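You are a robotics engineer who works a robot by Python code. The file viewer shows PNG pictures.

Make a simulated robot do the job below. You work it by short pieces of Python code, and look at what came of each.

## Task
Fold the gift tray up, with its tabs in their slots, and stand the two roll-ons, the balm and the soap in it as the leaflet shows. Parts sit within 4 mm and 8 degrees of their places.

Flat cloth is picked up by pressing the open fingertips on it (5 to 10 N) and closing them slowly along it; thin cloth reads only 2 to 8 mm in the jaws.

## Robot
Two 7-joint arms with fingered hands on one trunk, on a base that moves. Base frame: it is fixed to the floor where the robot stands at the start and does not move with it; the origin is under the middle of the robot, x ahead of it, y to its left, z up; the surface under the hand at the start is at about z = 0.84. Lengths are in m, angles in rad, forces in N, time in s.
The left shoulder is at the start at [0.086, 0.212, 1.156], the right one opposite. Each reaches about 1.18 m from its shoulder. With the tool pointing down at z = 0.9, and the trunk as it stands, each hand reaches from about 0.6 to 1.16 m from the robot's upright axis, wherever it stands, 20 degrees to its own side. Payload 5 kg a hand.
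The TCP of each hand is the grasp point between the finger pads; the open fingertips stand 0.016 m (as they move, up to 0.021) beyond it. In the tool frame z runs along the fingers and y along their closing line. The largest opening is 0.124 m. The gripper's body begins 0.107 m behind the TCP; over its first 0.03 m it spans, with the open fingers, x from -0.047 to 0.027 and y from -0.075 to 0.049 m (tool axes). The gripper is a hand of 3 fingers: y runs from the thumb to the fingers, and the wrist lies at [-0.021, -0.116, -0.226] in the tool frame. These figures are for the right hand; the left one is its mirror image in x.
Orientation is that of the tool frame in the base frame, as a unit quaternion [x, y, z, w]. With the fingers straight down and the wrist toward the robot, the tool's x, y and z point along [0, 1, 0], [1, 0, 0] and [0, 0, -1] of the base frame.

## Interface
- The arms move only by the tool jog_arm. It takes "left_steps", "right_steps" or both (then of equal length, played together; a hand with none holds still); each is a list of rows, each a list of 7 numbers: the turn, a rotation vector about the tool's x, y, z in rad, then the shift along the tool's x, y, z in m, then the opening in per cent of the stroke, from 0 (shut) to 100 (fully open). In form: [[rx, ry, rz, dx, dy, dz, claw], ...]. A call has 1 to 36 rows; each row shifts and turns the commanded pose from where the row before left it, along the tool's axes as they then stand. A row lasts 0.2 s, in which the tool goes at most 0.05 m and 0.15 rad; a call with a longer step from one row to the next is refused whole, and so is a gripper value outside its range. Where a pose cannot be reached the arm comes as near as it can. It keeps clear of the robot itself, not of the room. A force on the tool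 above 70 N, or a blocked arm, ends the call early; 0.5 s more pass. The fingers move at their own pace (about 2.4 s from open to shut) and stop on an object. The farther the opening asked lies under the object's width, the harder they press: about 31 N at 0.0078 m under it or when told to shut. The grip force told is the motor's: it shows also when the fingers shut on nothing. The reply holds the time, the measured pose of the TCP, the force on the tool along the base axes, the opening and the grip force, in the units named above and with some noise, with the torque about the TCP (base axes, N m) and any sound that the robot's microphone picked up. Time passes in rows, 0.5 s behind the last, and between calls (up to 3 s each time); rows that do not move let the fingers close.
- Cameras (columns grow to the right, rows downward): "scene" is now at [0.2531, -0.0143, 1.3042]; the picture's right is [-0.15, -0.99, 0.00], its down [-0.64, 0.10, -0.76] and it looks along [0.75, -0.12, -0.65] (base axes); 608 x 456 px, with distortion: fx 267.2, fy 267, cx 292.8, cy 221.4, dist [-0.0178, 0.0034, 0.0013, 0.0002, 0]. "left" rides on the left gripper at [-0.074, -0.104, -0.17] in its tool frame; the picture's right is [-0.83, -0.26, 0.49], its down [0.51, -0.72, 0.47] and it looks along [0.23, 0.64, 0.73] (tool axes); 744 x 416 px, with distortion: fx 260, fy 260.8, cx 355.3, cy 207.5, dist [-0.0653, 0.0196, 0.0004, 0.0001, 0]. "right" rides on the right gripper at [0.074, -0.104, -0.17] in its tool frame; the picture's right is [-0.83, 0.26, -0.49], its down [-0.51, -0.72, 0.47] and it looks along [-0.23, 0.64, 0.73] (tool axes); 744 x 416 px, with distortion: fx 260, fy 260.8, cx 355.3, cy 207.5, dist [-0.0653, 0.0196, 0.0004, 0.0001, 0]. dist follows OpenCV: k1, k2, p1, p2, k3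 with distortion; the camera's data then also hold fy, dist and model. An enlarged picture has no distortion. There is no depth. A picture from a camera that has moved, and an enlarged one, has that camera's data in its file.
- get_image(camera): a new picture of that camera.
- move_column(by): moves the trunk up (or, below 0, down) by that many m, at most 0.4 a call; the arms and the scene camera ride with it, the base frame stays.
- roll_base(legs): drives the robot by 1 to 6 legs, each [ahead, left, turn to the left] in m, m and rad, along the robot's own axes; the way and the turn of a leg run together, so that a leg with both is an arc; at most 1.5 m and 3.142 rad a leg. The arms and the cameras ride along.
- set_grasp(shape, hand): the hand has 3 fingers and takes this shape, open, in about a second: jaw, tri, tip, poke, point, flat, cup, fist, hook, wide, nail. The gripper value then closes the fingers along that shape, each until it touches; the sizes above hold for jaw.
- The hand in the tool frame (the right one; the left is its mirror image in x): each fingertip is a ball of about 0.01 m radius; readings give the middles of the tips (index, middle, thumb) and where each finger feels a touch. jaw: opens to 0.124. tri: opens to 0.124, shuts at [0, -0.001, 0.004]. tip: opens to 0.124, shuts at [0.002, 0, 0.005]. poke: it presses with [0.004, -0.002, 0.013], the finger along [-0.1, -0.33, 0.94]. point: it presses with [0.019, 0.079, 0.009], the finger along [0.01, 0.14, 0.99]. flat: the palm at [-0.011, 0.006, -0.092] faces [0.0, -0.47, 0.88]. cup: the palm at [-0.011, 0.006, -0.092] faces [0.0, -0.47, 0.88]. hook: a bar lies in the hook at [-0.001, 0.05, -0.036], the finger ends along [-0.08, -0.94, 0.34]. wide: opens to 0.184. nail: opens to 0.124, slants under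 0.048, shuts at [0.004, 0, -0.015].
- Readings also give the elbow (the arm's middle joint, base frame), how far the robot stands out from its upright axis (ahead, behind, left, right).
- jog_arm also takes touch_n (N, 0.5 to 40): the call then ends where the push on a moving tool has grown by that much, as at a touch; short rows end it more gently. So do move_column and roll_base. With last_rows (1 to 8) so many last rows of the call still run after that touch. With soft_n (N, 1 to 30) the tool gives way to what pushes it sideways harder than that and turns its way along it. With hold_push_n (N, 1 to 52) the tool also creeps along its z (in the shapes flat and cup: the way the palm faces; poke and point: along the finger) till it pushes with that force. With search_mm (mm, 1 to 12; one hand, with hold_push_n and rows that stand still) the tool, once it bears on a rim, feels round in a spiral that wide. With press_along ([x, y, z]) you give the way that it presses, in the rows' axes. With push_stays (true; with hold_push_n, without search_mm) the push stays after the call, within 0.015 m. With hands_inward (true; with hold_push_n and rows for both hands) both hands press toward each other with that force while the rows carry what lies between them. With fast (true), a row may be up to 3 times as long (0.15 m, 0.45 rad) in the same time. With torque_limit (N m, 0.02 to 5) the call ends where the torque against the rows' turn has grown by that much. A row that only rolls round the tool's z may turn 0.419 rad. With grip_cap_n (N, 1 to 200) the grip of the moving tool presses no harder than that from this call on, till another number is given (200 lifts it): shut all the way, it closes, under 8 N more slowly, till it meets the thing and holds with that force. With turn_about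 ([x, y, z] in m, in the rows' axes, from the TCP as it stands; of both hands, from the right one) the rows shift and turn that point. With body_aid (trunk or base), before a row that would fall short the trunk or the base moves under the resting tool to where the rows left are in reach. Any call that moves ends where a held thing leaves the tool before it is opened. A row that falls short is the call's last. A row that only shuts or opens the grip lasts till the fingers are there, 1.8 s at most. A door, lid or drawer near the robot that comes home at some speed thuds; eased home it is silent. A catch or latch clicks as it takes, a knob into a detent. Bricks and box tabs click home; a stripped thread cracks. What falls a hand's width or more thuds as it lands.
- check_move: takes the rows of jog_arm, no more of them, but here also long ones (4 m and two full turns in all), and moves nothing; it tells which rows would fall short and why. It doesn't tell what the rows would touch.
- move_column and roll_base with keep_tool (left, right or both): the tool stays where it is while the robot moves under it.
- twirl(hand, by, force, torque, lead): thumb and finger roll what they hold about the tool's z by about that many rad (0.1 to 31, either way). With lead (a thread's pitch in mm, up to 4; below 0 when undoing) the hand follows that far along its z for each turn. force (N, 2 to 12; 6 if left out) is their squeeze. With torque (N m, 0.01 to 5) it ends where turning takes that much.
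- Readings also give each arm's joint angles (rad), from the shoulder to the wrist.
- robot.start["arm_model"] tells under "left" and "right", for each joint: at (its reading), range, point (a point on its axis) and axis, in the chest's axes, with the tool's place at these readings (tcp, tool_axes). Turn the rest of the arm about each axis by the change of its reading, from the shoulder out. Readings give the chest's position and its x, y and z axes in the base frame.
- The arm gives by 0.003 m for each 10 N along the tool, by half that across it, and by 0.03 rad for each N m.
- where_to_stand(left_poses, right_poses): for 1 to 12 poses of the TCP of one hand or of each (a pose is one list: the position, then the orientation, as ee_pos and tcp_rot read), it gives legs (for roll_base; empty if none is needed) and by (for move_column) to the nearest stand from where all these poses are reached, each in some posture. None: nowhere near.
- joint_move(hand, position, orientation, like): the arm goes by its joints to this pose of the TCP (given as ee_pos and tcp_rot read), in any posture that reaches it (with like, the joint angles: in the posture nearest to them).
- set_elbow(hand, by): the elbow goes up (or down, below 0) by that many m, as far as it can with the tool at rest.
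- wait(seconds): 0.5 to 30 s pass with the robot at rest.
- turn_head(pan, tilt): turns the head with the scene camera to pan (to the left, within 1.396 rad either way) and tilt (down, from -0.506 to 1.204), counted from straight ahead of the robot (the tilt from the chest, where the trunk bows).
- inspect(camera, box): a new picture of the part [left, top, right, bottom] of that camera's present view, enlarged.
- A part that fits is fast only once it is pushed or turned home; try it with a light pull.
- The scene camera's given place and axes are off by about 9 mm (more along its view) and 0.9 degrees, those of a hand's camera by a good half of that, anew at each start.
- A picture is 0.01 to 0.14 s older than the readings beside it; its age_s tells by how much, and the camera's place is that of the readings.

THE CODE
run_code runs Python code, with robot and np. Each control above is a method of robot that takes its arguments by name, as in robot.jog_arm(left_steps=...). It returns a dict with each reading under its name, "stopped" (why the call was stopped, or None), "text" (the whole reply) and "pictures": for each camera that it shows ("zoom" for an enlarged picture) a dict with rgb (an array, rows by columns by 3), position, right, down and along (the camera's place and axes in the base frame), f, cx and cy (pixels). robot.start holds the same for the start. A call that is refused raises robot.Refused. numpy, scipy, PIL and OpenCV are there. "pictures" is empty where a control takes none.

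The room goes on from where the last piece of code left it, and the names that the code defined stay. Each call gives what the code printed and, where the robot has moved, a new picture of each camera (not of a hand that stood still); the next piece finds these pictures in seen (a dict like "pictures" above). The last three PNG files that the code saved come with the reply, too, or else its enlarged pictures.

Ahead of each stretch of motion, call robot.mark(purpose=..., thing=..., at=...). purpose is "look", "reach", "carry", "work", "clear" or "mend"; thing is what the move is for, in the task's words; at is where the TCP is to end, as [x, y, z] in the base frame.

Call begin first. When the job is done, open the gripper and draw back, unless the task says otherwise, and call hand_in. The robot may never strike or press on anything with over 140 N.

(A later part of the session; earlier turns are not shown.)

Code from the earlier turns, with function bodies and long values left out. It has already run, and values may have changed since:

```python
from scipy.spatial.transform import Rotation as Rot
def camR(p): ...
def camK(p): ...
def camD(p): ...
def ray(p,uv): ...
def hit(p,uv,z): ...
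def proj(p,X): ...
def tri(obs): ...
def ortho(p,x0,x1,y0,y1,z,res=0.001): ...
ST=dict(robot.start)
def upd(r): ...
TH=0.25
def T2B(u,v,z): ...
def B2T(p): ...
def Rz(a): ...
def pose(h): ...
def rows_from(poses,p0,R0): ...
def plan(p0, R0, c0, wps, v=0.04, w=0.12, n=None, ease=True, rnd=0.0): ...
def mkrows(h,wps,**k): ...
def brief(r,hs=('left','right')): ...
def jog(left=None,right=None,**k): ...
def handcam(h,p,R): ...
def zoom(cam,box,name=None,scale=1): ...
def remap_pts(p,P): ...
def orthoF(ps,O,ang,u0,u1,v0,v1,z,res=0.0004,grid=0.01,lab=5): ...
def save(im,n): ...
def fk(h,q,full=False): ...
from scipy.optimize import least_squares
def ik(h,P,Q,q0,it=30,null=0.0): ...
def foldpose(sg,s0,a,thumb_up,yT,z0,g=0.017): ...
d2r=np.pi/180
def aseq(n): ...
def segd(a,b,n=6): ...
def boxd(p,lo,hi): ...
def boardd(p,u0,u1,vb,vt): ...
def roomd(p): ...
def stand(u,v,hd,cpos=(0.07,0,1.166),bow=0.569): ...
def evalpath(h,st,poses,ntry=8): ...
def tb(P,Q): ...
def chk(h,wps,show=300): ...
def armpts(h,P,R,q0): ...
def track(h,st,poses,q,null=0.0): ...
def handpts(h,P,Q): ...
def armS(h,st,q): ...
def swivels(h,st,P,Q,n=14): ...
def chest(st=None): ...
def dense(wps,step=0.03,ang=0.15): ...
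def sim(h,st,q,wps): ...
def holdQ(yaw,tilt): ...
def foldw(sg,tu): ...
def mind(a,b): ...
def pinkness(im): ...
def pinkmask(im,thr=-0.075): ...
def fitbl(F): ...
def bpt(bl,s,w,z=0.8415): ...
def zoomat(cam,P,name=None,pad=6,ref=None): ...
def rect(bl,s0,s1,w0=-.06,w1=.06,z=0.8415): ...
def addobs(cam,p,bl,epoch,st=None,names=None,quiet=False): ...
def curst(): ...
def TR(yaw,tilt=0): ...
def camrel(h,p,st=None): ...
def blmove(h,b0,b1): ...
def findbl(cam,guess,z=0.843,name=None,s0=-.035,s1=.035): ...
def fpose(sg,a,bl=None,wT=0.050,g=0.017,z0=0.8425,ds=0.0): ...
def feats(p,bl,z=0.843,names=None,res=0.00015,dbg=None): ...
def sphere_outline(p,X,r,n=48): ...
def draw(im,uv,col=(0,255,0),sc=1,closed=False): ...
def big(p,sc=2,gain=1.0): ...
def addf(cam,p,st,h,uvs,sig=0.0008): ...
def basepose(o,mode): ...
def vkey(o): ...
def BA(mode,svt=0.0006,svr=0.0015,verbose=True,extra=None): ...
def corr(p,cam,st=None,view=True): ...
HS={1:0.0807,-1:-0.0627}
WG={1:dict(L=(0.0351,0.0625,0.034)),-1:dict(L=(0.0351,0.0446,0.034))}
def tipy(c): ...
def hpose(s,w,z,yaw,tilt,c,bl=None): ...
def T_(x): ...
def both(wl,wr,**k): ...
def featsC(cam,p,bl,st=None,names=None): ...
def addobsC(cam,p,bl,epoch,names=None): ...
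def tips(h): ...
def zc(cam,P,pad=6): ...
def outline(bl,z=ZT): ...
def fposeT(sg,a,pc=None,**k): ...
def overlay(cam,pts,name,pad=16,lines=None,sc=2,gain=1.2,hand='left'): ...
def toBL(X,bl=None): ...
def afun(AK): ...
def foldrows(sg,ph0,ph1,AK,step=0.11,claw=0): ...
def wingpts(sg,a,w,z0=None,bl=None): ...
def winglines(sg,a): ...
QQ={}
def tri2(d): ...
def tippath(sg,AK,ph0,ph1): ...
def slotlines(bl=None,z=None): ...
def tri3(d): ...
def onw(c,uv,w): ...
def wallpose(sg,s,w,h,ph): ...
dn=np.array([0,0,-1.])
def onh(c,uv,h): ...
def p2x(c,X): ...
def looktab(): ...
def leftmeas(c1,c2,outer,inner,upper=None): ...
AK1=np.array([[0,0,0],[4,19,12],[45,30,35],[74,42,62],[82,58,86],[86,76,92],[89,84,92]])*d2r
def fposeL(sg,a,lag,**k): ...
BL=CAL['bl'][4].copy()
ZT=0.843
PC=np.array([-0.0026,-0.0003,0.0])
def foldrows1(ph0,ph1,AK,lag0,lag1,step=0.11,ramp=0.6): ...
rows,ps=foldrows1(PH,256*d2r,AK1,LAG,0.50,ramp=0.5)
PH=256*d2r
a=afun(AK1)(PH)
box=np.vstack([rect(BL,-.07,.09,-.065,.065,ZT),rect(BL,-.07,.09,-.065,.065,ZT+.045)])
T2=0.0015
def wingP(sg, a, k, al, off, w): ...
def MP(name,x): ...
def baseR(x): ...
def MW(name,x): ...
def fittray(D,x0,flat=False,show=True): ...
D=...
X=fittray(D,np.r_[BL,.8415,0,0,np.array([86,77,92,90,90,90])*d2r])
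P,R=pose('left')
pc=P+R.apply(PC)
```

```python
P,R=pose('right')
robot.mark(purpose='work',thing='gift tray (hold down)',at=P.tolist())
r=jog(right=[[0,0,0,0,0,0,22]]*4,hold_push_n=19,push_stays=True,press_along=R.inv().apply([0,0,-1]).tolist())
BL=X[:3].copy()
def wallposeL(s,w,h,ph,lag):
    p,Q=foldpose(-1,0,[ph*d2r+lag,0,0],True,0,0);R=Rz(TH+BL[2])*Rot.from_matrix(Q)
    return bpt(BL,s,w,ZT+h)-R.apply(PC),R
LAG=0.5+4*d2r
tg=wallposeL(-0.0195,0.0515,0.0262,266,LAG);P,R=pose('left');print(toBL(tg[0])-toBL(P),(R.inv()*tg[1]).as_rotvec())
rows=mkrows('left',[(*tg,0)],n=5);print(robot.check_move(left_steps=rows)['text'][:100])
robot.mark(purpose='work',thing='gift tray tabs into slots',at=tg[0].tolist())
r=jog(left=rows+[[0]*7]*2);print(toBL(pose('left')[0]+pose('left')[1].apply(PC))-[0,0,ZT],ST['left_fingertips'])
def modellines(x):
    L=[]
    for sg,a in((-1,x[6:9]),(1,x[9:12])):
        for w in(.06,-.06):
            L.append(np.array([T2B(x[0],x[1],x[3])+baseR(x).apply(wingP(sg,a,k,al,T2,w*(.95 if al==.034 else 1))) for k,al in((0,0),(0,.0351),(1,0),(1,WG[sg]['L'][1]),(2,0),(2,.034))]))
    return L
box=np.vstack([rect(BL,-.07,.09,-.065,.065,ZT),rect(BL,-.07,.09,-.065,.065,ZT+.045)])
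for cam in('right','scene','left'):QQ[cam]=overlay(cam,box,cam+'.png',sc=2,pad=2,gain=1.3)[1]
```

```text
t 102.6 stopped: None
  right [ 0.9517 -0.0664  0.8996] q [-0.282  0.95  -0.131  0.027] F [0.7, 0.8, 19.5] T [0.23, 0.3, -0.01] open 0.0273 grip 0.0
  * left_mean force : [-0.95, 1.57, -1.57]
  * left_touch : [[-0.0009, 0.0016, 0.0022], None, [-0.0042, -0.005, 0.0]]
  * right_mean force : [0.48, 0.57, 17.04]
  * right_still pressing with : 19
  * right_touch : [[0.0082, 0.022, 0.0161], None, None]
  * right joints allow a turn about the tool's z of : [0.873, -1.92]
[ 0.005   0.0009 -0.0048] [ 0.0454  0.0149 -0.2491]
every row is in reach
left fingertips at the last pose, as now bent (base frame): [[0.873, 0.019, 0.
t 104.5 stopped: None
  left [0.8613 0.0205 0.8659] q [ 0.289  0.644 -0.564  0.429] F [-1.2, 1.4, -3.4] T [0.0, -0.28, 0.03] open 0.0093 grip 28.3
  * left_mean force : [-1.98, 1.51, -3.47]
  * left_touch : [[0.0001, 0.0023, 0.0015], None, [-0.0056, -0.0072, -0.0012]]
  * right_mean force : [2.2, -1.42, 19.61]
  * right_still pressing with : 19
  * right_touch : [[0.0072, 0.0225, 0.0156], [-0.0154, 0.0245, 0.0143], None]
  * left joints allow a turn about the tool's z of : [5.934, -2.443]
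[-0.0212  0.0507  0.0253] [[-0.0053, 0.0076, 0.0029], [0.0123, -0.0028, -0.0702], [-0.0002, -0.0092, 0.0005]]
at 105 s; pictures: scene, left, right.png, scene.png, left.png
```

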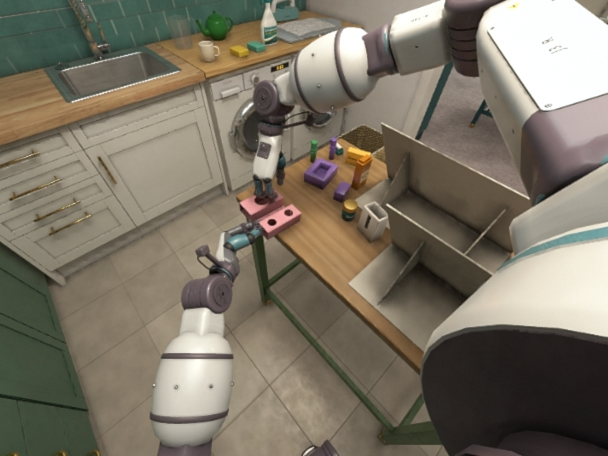

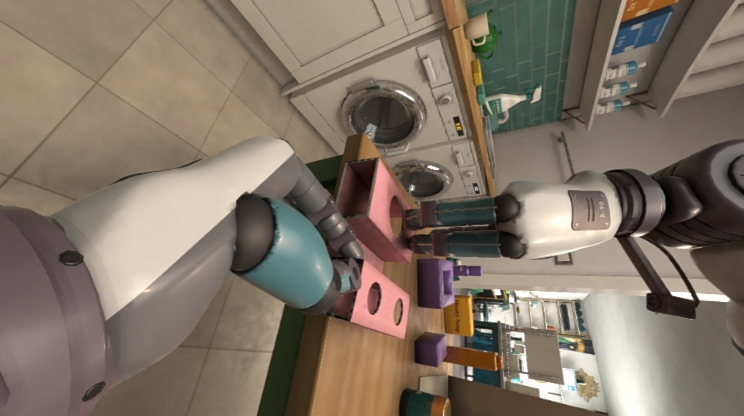

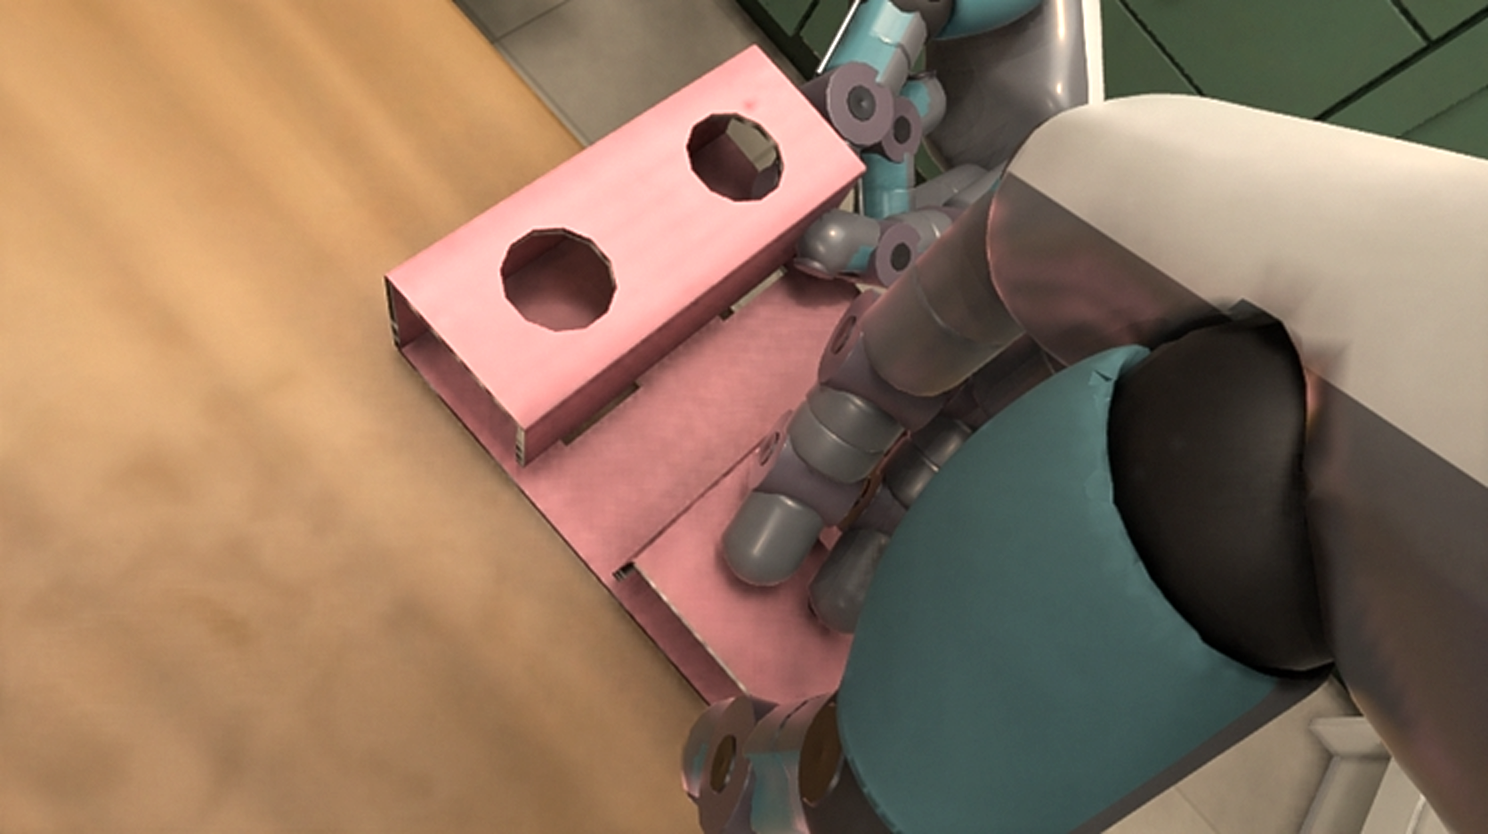

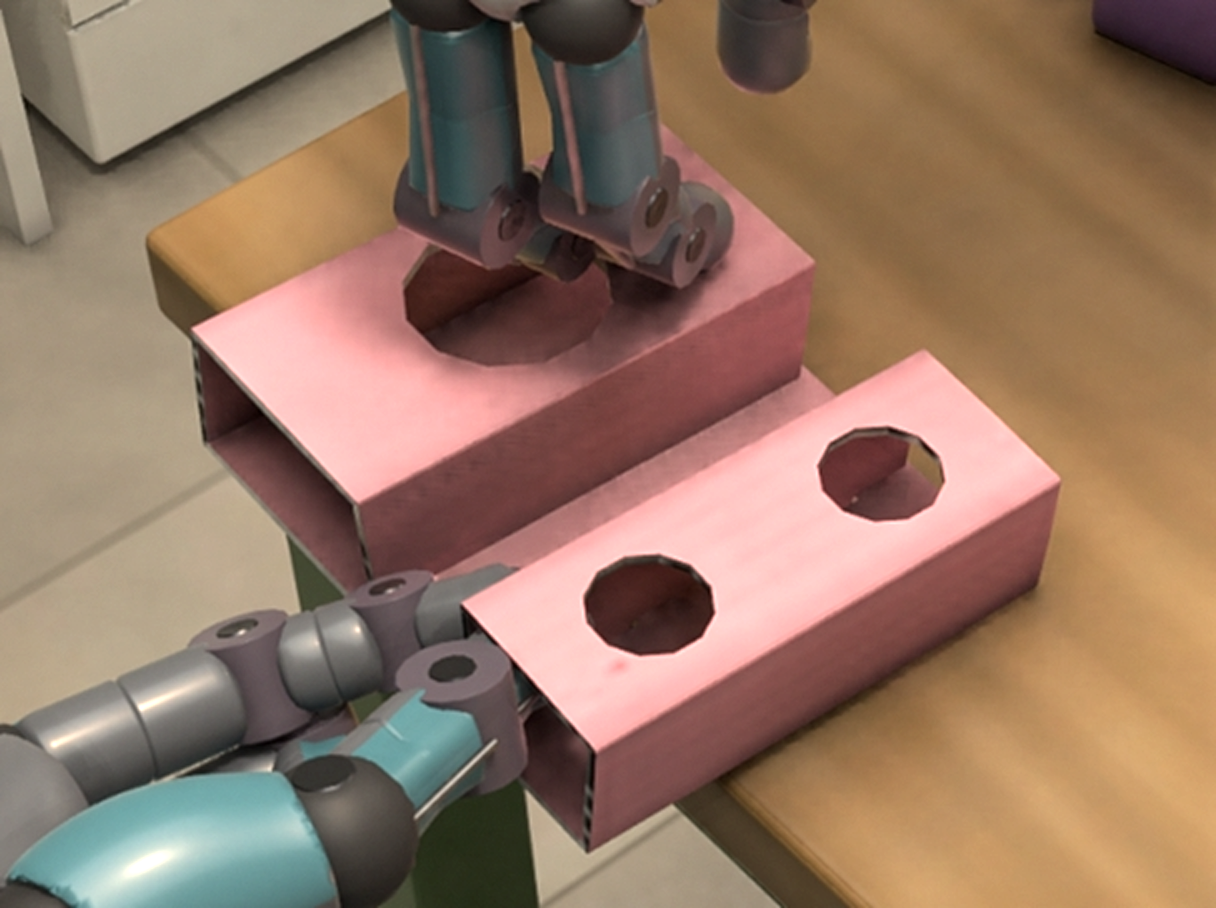

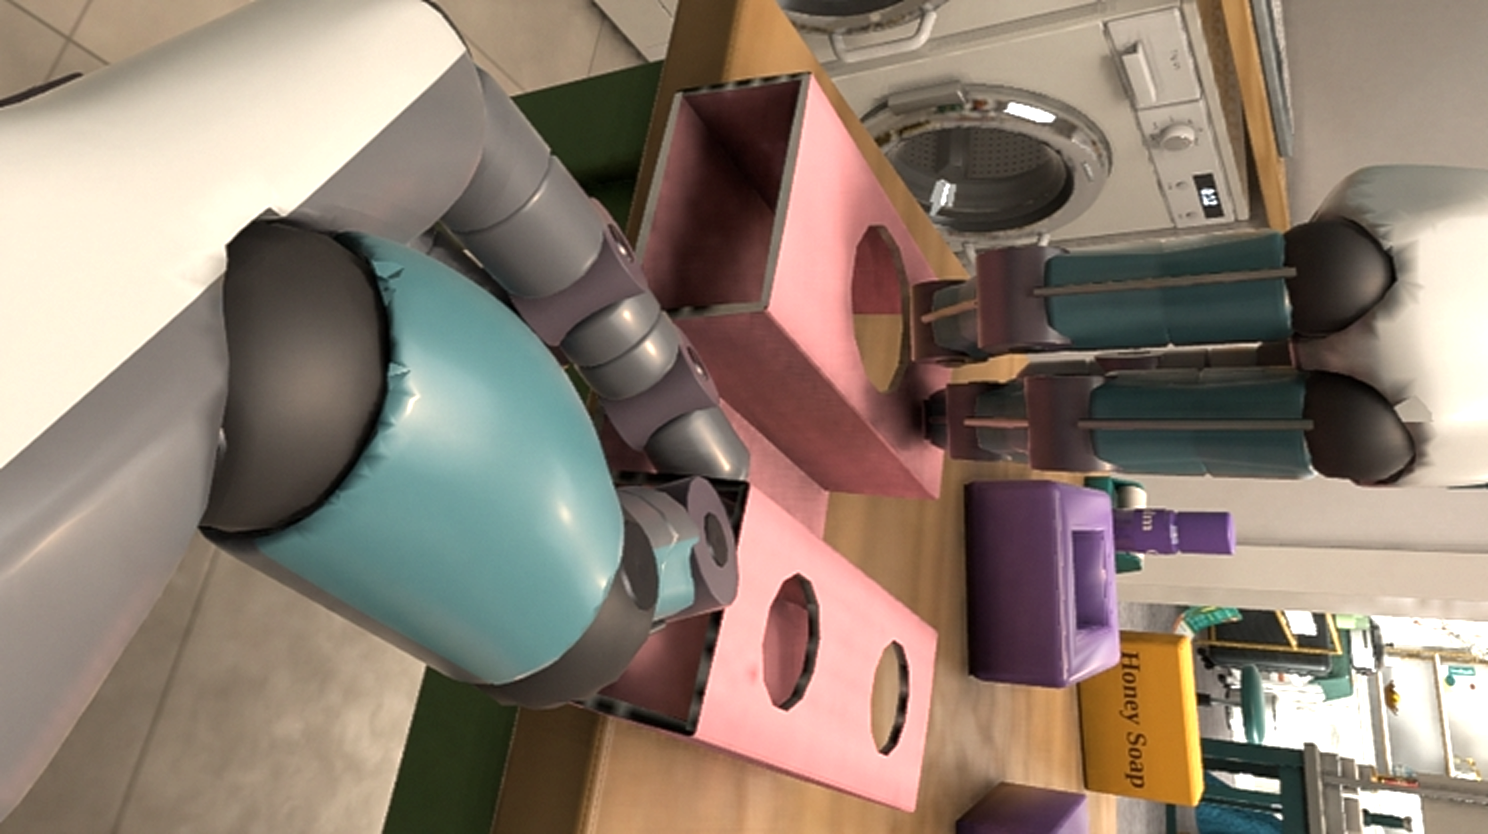

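```python
D={'right':{'Bp':(755,44),'Bm':(386,277),'Ap':(866,168),'Am':(525,428),'Cm':(398,350),'I1m':(524,466),'Fm':(633,563),'I2m':(613,578),'H1p':(735,156),'H1m':(558,279),'S1m':(600,413)},
 'scene':{'Bp':(596,752),'Bm':(1061,481),'Ap':(462,602),'Am':(923,349),'Cp':(588,851),'Cm':(1037,587),'Ep':(191,328),'Fp':(357,503),'Fm':(815,263),'Dp':(205,444),'I2m':(801,376),'H1p':(650,604),'H1m':(881,473)},
 'left':{'Bp':(697,735),'Bm':(914,812),'Ap':(748,483),'Am':(938,633),'I1p':(620,472),'Ep':(812,73),'Fp':(767,311),'Fm':(939,499),'Dp':(677,93)}}
D['right'].pop('S1m')
X=fittray(D,X)
for n in('T1p','S1p','Cp','Cm','Dp','Dm'):print(n,MP(n,X),MW(n,X)[2])
P,R=pose('left');pc=P+R.apply(PC);print('pinch in base',baseR(X).inv().apply(pc-T2B(X[0],X[1],X[3])),'wall point',wingP(-1,X[6:9],2,.0153,0,.05),'tool z in base',baseR(X).inv().apply(R.apply([0,0,1])))
for i,t in enumerate(ST['left_touch']):
    if t is not None:print('touch',i,baseR(X).inv().apply(P+R.apply(t)-T2B(X[0],X[1],X[3])))
z,q,im=overlay('right',rect(BL,-.028,-.012,-.06,.05,ZT),'a.png',sc=2,pad=1,gain=1.6)
```

```text
cost 28.4 pose [ 0.7189 -0.0309 -0.0392  0.8436  0.0424  0.0028] angles [82.2 93.8 90.3 93.6 86.6 93.6] phi1 266.3 cam [-0.2 -1.1 -0.3 -0.  -0.1  0.2  0.3  1.1  0.1]
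T1p [-0.0206  0.03    0.001 ] 0.8458883244840577
S1p [-0.0188  0.03    0.0015] 0.8464236962967433
Cp [-0.0634  0.06   -0.001 ] 0.8453240071917564
Cm [-0.0634 -0.06   -0.001 ] 0.840238427698482
Dp [ 0.0814  0.06   -0.001 ] 0.8449127886331375
Dm [ 0.0814 -0.06   -0.001 ] 0.8398272091398632
pinch in base [-0.0231  0.0508  0.0225] wall point [-0.022   0.05    0.0226] tool z in base [ 0.0176 -0.9988  0.0463]
touch 0 [-0.0221  0.0491  0.019 ]
touch 2 [-0.0277  0.0522  0.0284]
at 105 s; pictures: a.png
```

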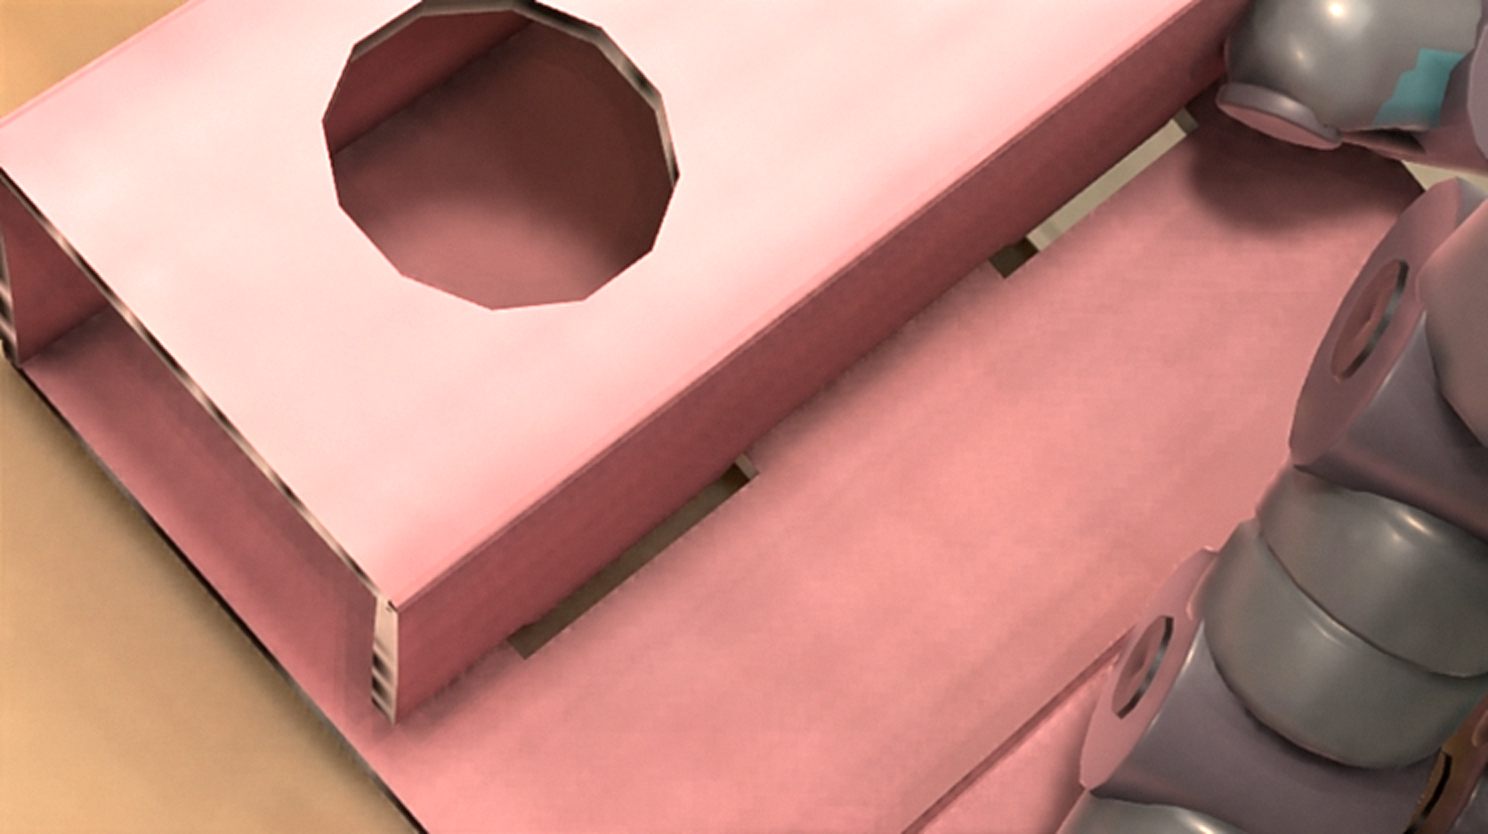

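```python
BL=X[:3].copy();es=Rz(TH+BL[2]).apply([1,0,0]);ew=Rz(TH+BL[2]).apply([0,1,0])
P,R=pose('left');pc=P+R.apply(PC);R1=Rz(-0.015)*R*Rot.from_rotvec([0,0,0.22]);P1_=pc+es*0.0012+dn*0.003-R1.apply(PC)
robot.mark(purpose='mend',thing='gift tray tabs into slots',at=P1_.tolist())
r=jog(left=mkrows('left',[(P1_,R1,0)],n=4)+[[0]*7]*2);print(toBL(pose('left')[0]+pose('left')[1].apply(PC))-[0,0,ZT],ST['left_fingertips'])
z,q,im=overlay('right',rect(BL,-.028,-.012,-.06,.05,ZT),'a.png',sc=2,pad=1,gain=1.6);QZ=q
for cam in('right','scene','left'):QQ[cam]=overlay(cam,box,cam+'.png' if cam!='right' else None,sc=2,pad=2,gain=1.3)[1]
```

```text
t 105.8 stopped: None
  left [0.8631 0.0224 0.8655] q [ 0.361  0.607 -0.516  0.485] F [-2.3, 3.3, -0.9] T [-0.03, -0.04, 0.06] open 0.0093 grip 28.2
  * left_mean force : [-2.04, 3.64, -0.23]
  * left_touch : [[-0.0025, 0.0016, 0.0024], None, [-0.0039, -0.0029, 0.0009]]
  * right_mean force : [3.84, -1.59, 19.23]
  * right_still pressing with : 19
  * right_touch : [[0.0106, 0.0242, 0.016], None, None]
  * left joints allow a turn about the tool's z of : [5.76, -2.618]
[-0.0214  0.0512  0.0251] [[-0.0053, 0.0076, 0.0029], [0.0123, -0.0028, -0.0702], [-0.0008, -0.0091, 0.0005]]
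at 106 s; pictures: scene, left, a.png, scene.png, left.png
```

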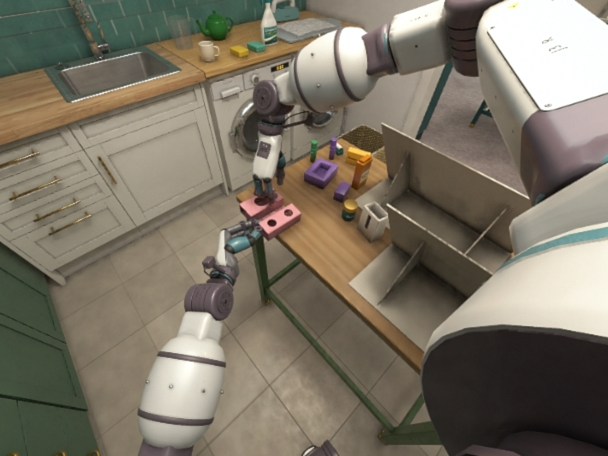

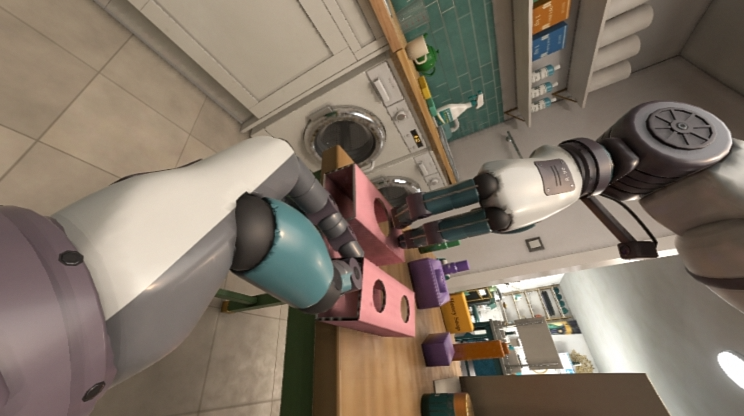

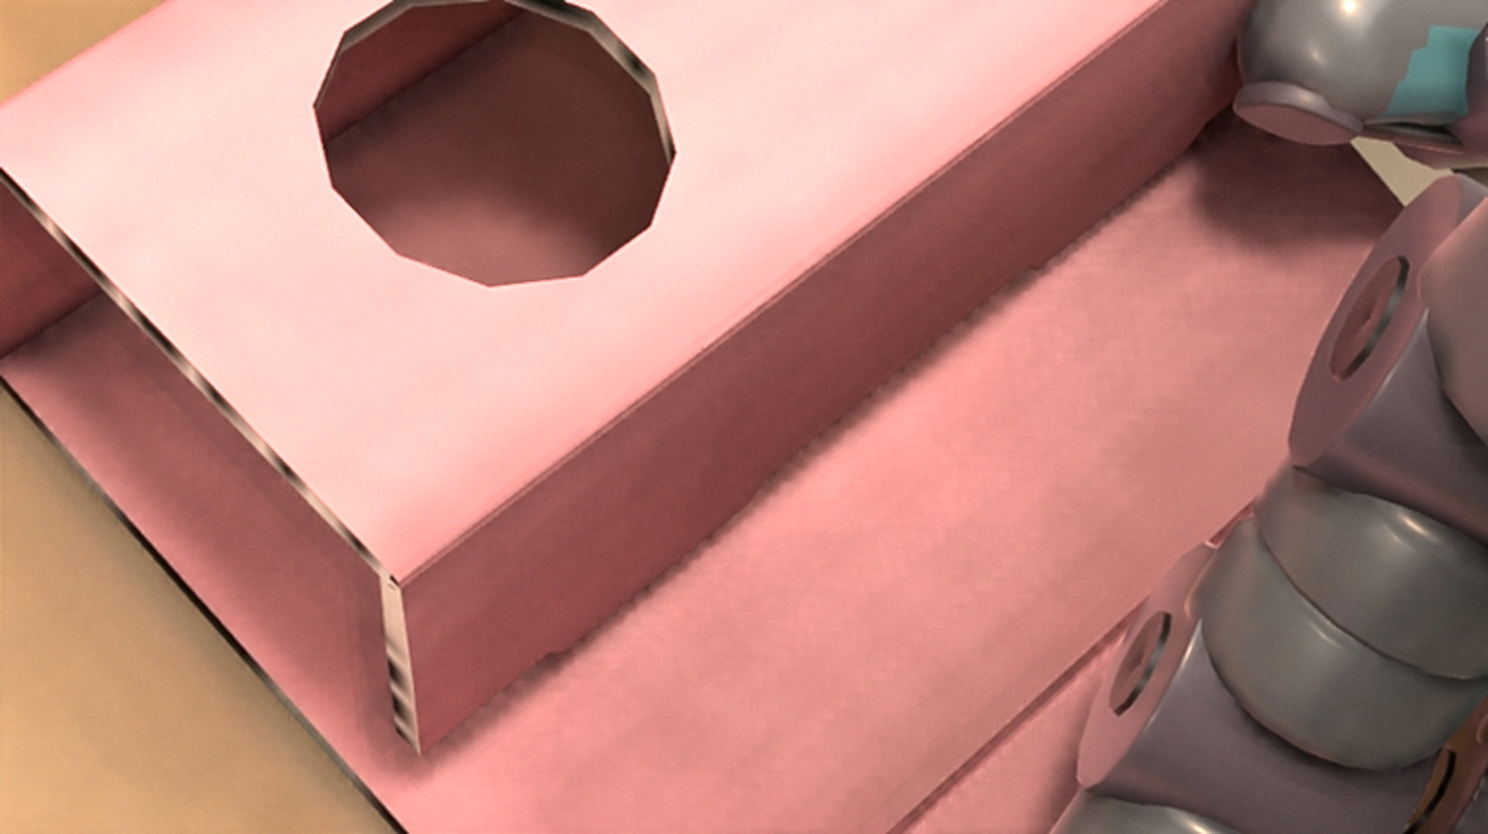

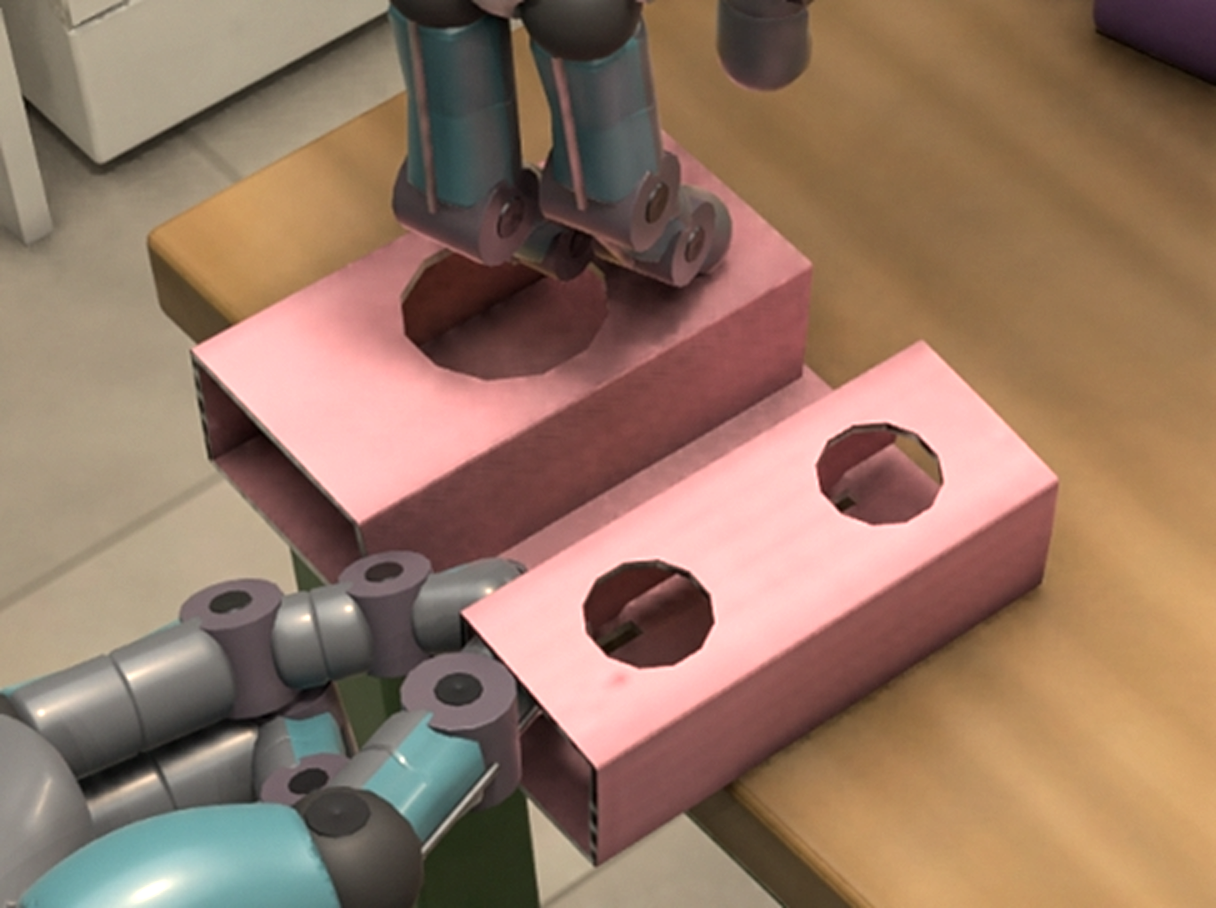

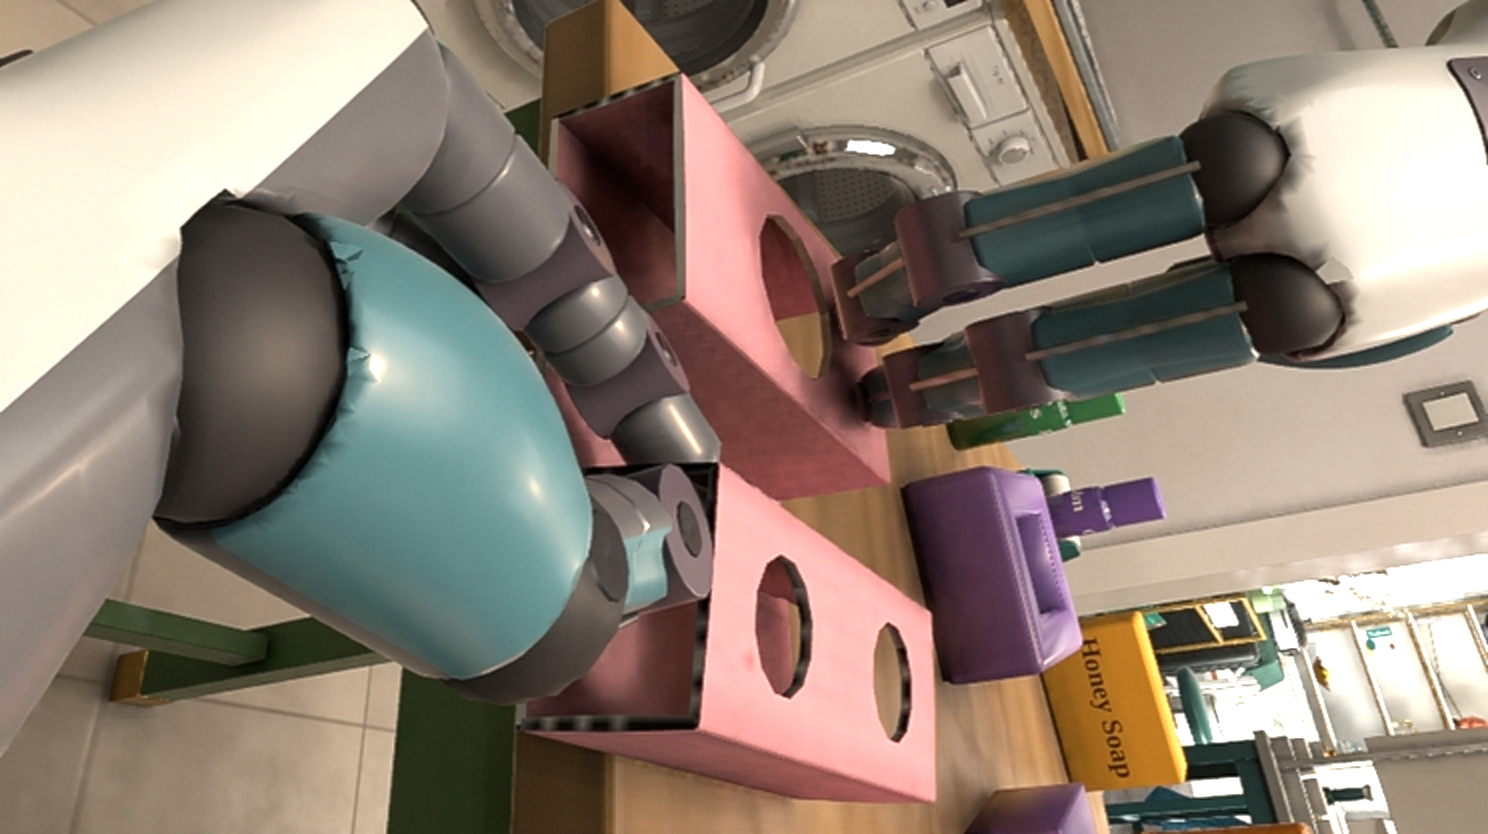

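```python
QQ['right']=QZ
D={'right':{'Am':(399,582),'I1m':(421,753),'H1m':(495,140),'Cm':(-8,372)},
 'scene':{'Bp':(600,767),'Bm':(1058,477),'Ap':(462,611),'Am':(922,340),'Cp':(595,865),'Cm':(1042,582),'Ep':(191,348),'Fp':(358,523),'Fm':(812,263),'Dp':(210,461),'I2m':(802,375),'H1p':(649,613),'H1m':(880,474)},
 'left':{'Bp':(699,730),'Bm':(934,802),'Ap':(719,463),'Am':(933,613),'I1p':(583,467),'Ep':(682,73),'Fp':(685,298),'Fm':(889,483),'Dp':(553,119),'Cp':(522,727)}}
D['right'].pop('Cm')
X=fittray(D,X)
for n in('T1p','S1p','Cp','Cm'):print(n,MP(n,X),MW(n,X)[2])
P,R=pose('left');pc=P+R.apply(PC);print('pinch in base',baseR(X).inv().apply(pc-T2B(X[0],X[1],X[3])),'wall point',wingP(-1,X[6:9],2,.0153,0,.05),'tool z in base',baseR(X).inv().apply(R.apply([0,0,1])))
z,q,im=overlay('right',box,'right.png',sc=2,pad=2,gain=1.3,lines=modellines(X)+slotlines(X[:3])[:2])
z,q,im=overlay('scene',rect(BL,-.03,-.01,-.05,.04,ZT),'scene.png',sc=2,pad=2,gain=1.8,lines=slotlines(X[:3])[:2])
```

```text
cost 15.5 pose [ 0.7185 -0.0309 -0.0315  0.8416  0.002   0.0056] angles [82.9 89.  86.3 93.5 86.8 93.3] phi1 258.2 cam [-0.  -0.7 -0.   0.   0.2  0.3 -0.   0.5 -0.3]
T1p [-0.0153  0.03    0.0049] 0.8466166235097654
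S1p [-0.0188  0.03    0.0015] 0.8432682025276478
Cp [-0.0634  0.06   -0.001 ] 0.8410768199265496
Cm [-0.0634 -0.06   -0.001 ] 0.8408375661156785
pinch in base [-0.0208  0.0515  0.0263] wall point [-0.0198  0.05    0.0261] tool z in base [-0.0006 -1.      0.0047]
at 106 s; pictures: right.png, scene.png
```

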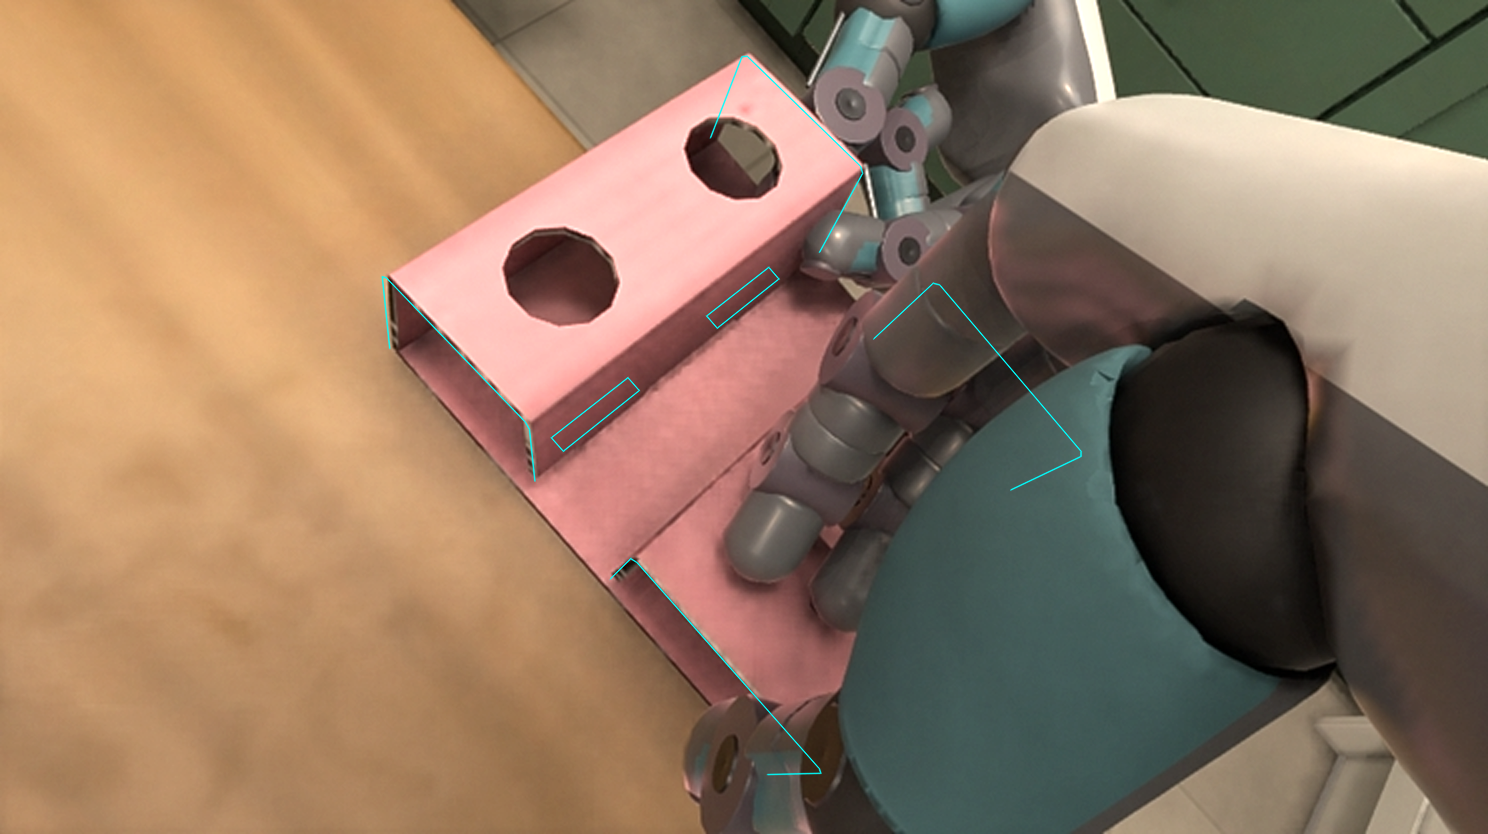

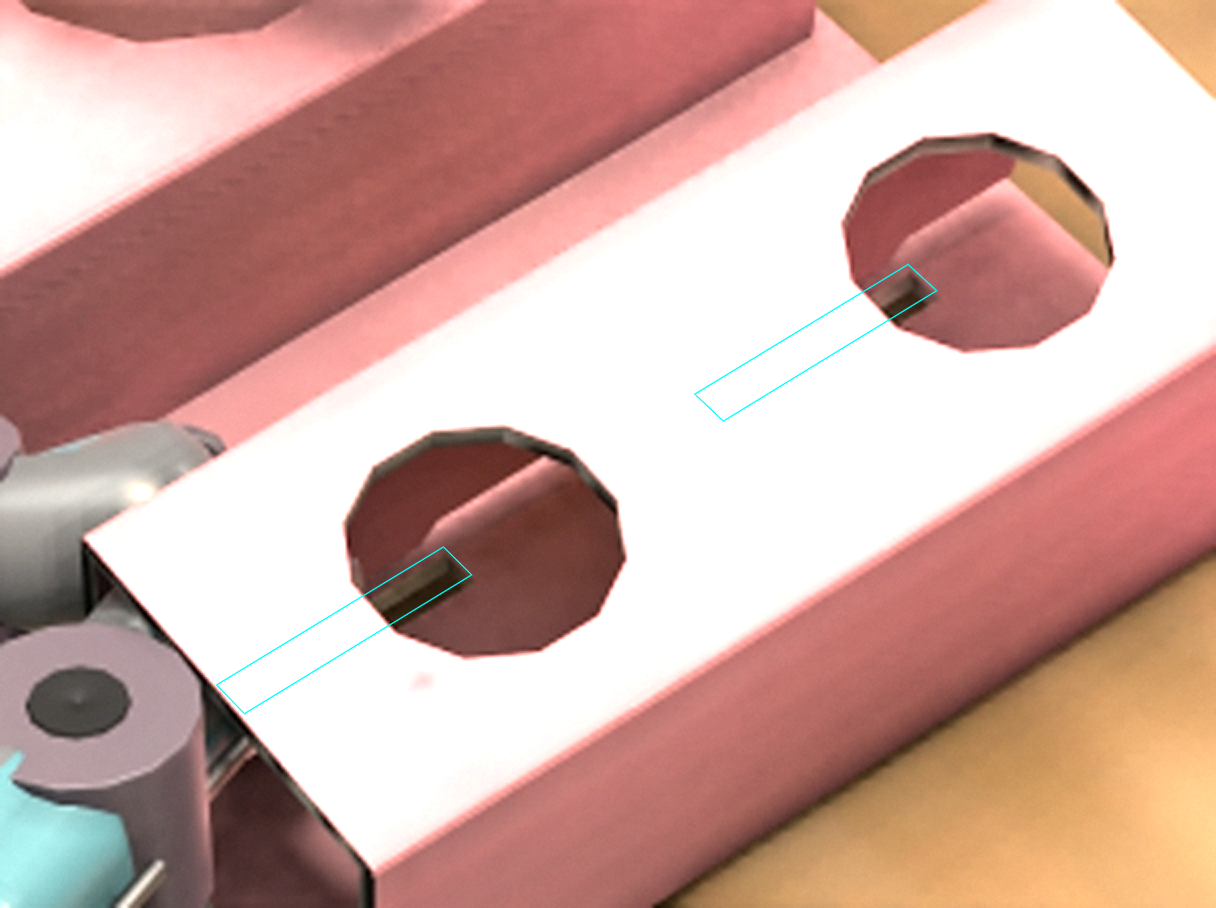

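```python
BL=X[:3].copy();es=Rz(TH+BL[2]).apply([1,0,0]);ew=Rz(TH+BL[2]).apply([0,1,0])
P,R=pose('left');pc=P+R.apply(PC);R1=R*Rot.from_rotvec([0,0,-0.125]);P1_=pc+dn*0.0015+ew*0.0008-R1.apply(PC)
robot.mark(purpose='work',thing='gift tray tabs into slots',at=P1_.tolist())
r=jog(left=mkrows('left',[(P1_,R1,0)],n=3)+[[0]*7]*2);print(toBL(pose('left')[0]+pose('left')[1].apply(PC))-[0,0,ZT],ST['left_fingertips'])
def look1():
    z,q,im=overlay('right',rect(BL,-.028,-.012,-.06,.05,ZT),'a.png',sc=2,pad=1,gain=1.6);QQ['right']=q
    z,q,im=overlay('scene',rect(BL,-.03,-.01,-.05,.04,ZT),'scene.png',sc=2,pad=2,gain=1.8);QQ['scene']=q
look1()
```

```text
t 107.3 stopped: None
  left [0.8638 0.0206 0.864 ] q [ 0.323  0.628 -0.546  0.451] F [-1.3, 1.0, -2.7] T [-0.05, -0.24, 0.02] open 0.0093 grip 28.0
  * left_mean force : [-2.74, 2.17, -2.63]
  * left_touch : [[-0.0021, 0.0023, 0.0033], None, [-0.0045, -0.0064, 0.0003]]
  * right_mean force : [2.63, -1.63, 18.11]
  * right_still pressing with : 19
  * right_touch : [[0.0109, 0.0252, 0.0159], None, None]
  * left joints allow a turn about the tool's z of : [5.934, -2.443]
[-0.02    0.0495  0.0235] [[-0.0053, 0.0076, 0.0029], [0.0123, -0.0028, -0.0702], [-0.0003, -0.0087, 0.001]]
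at 107 s; pictures: scene, left, a.png, scene.png
```

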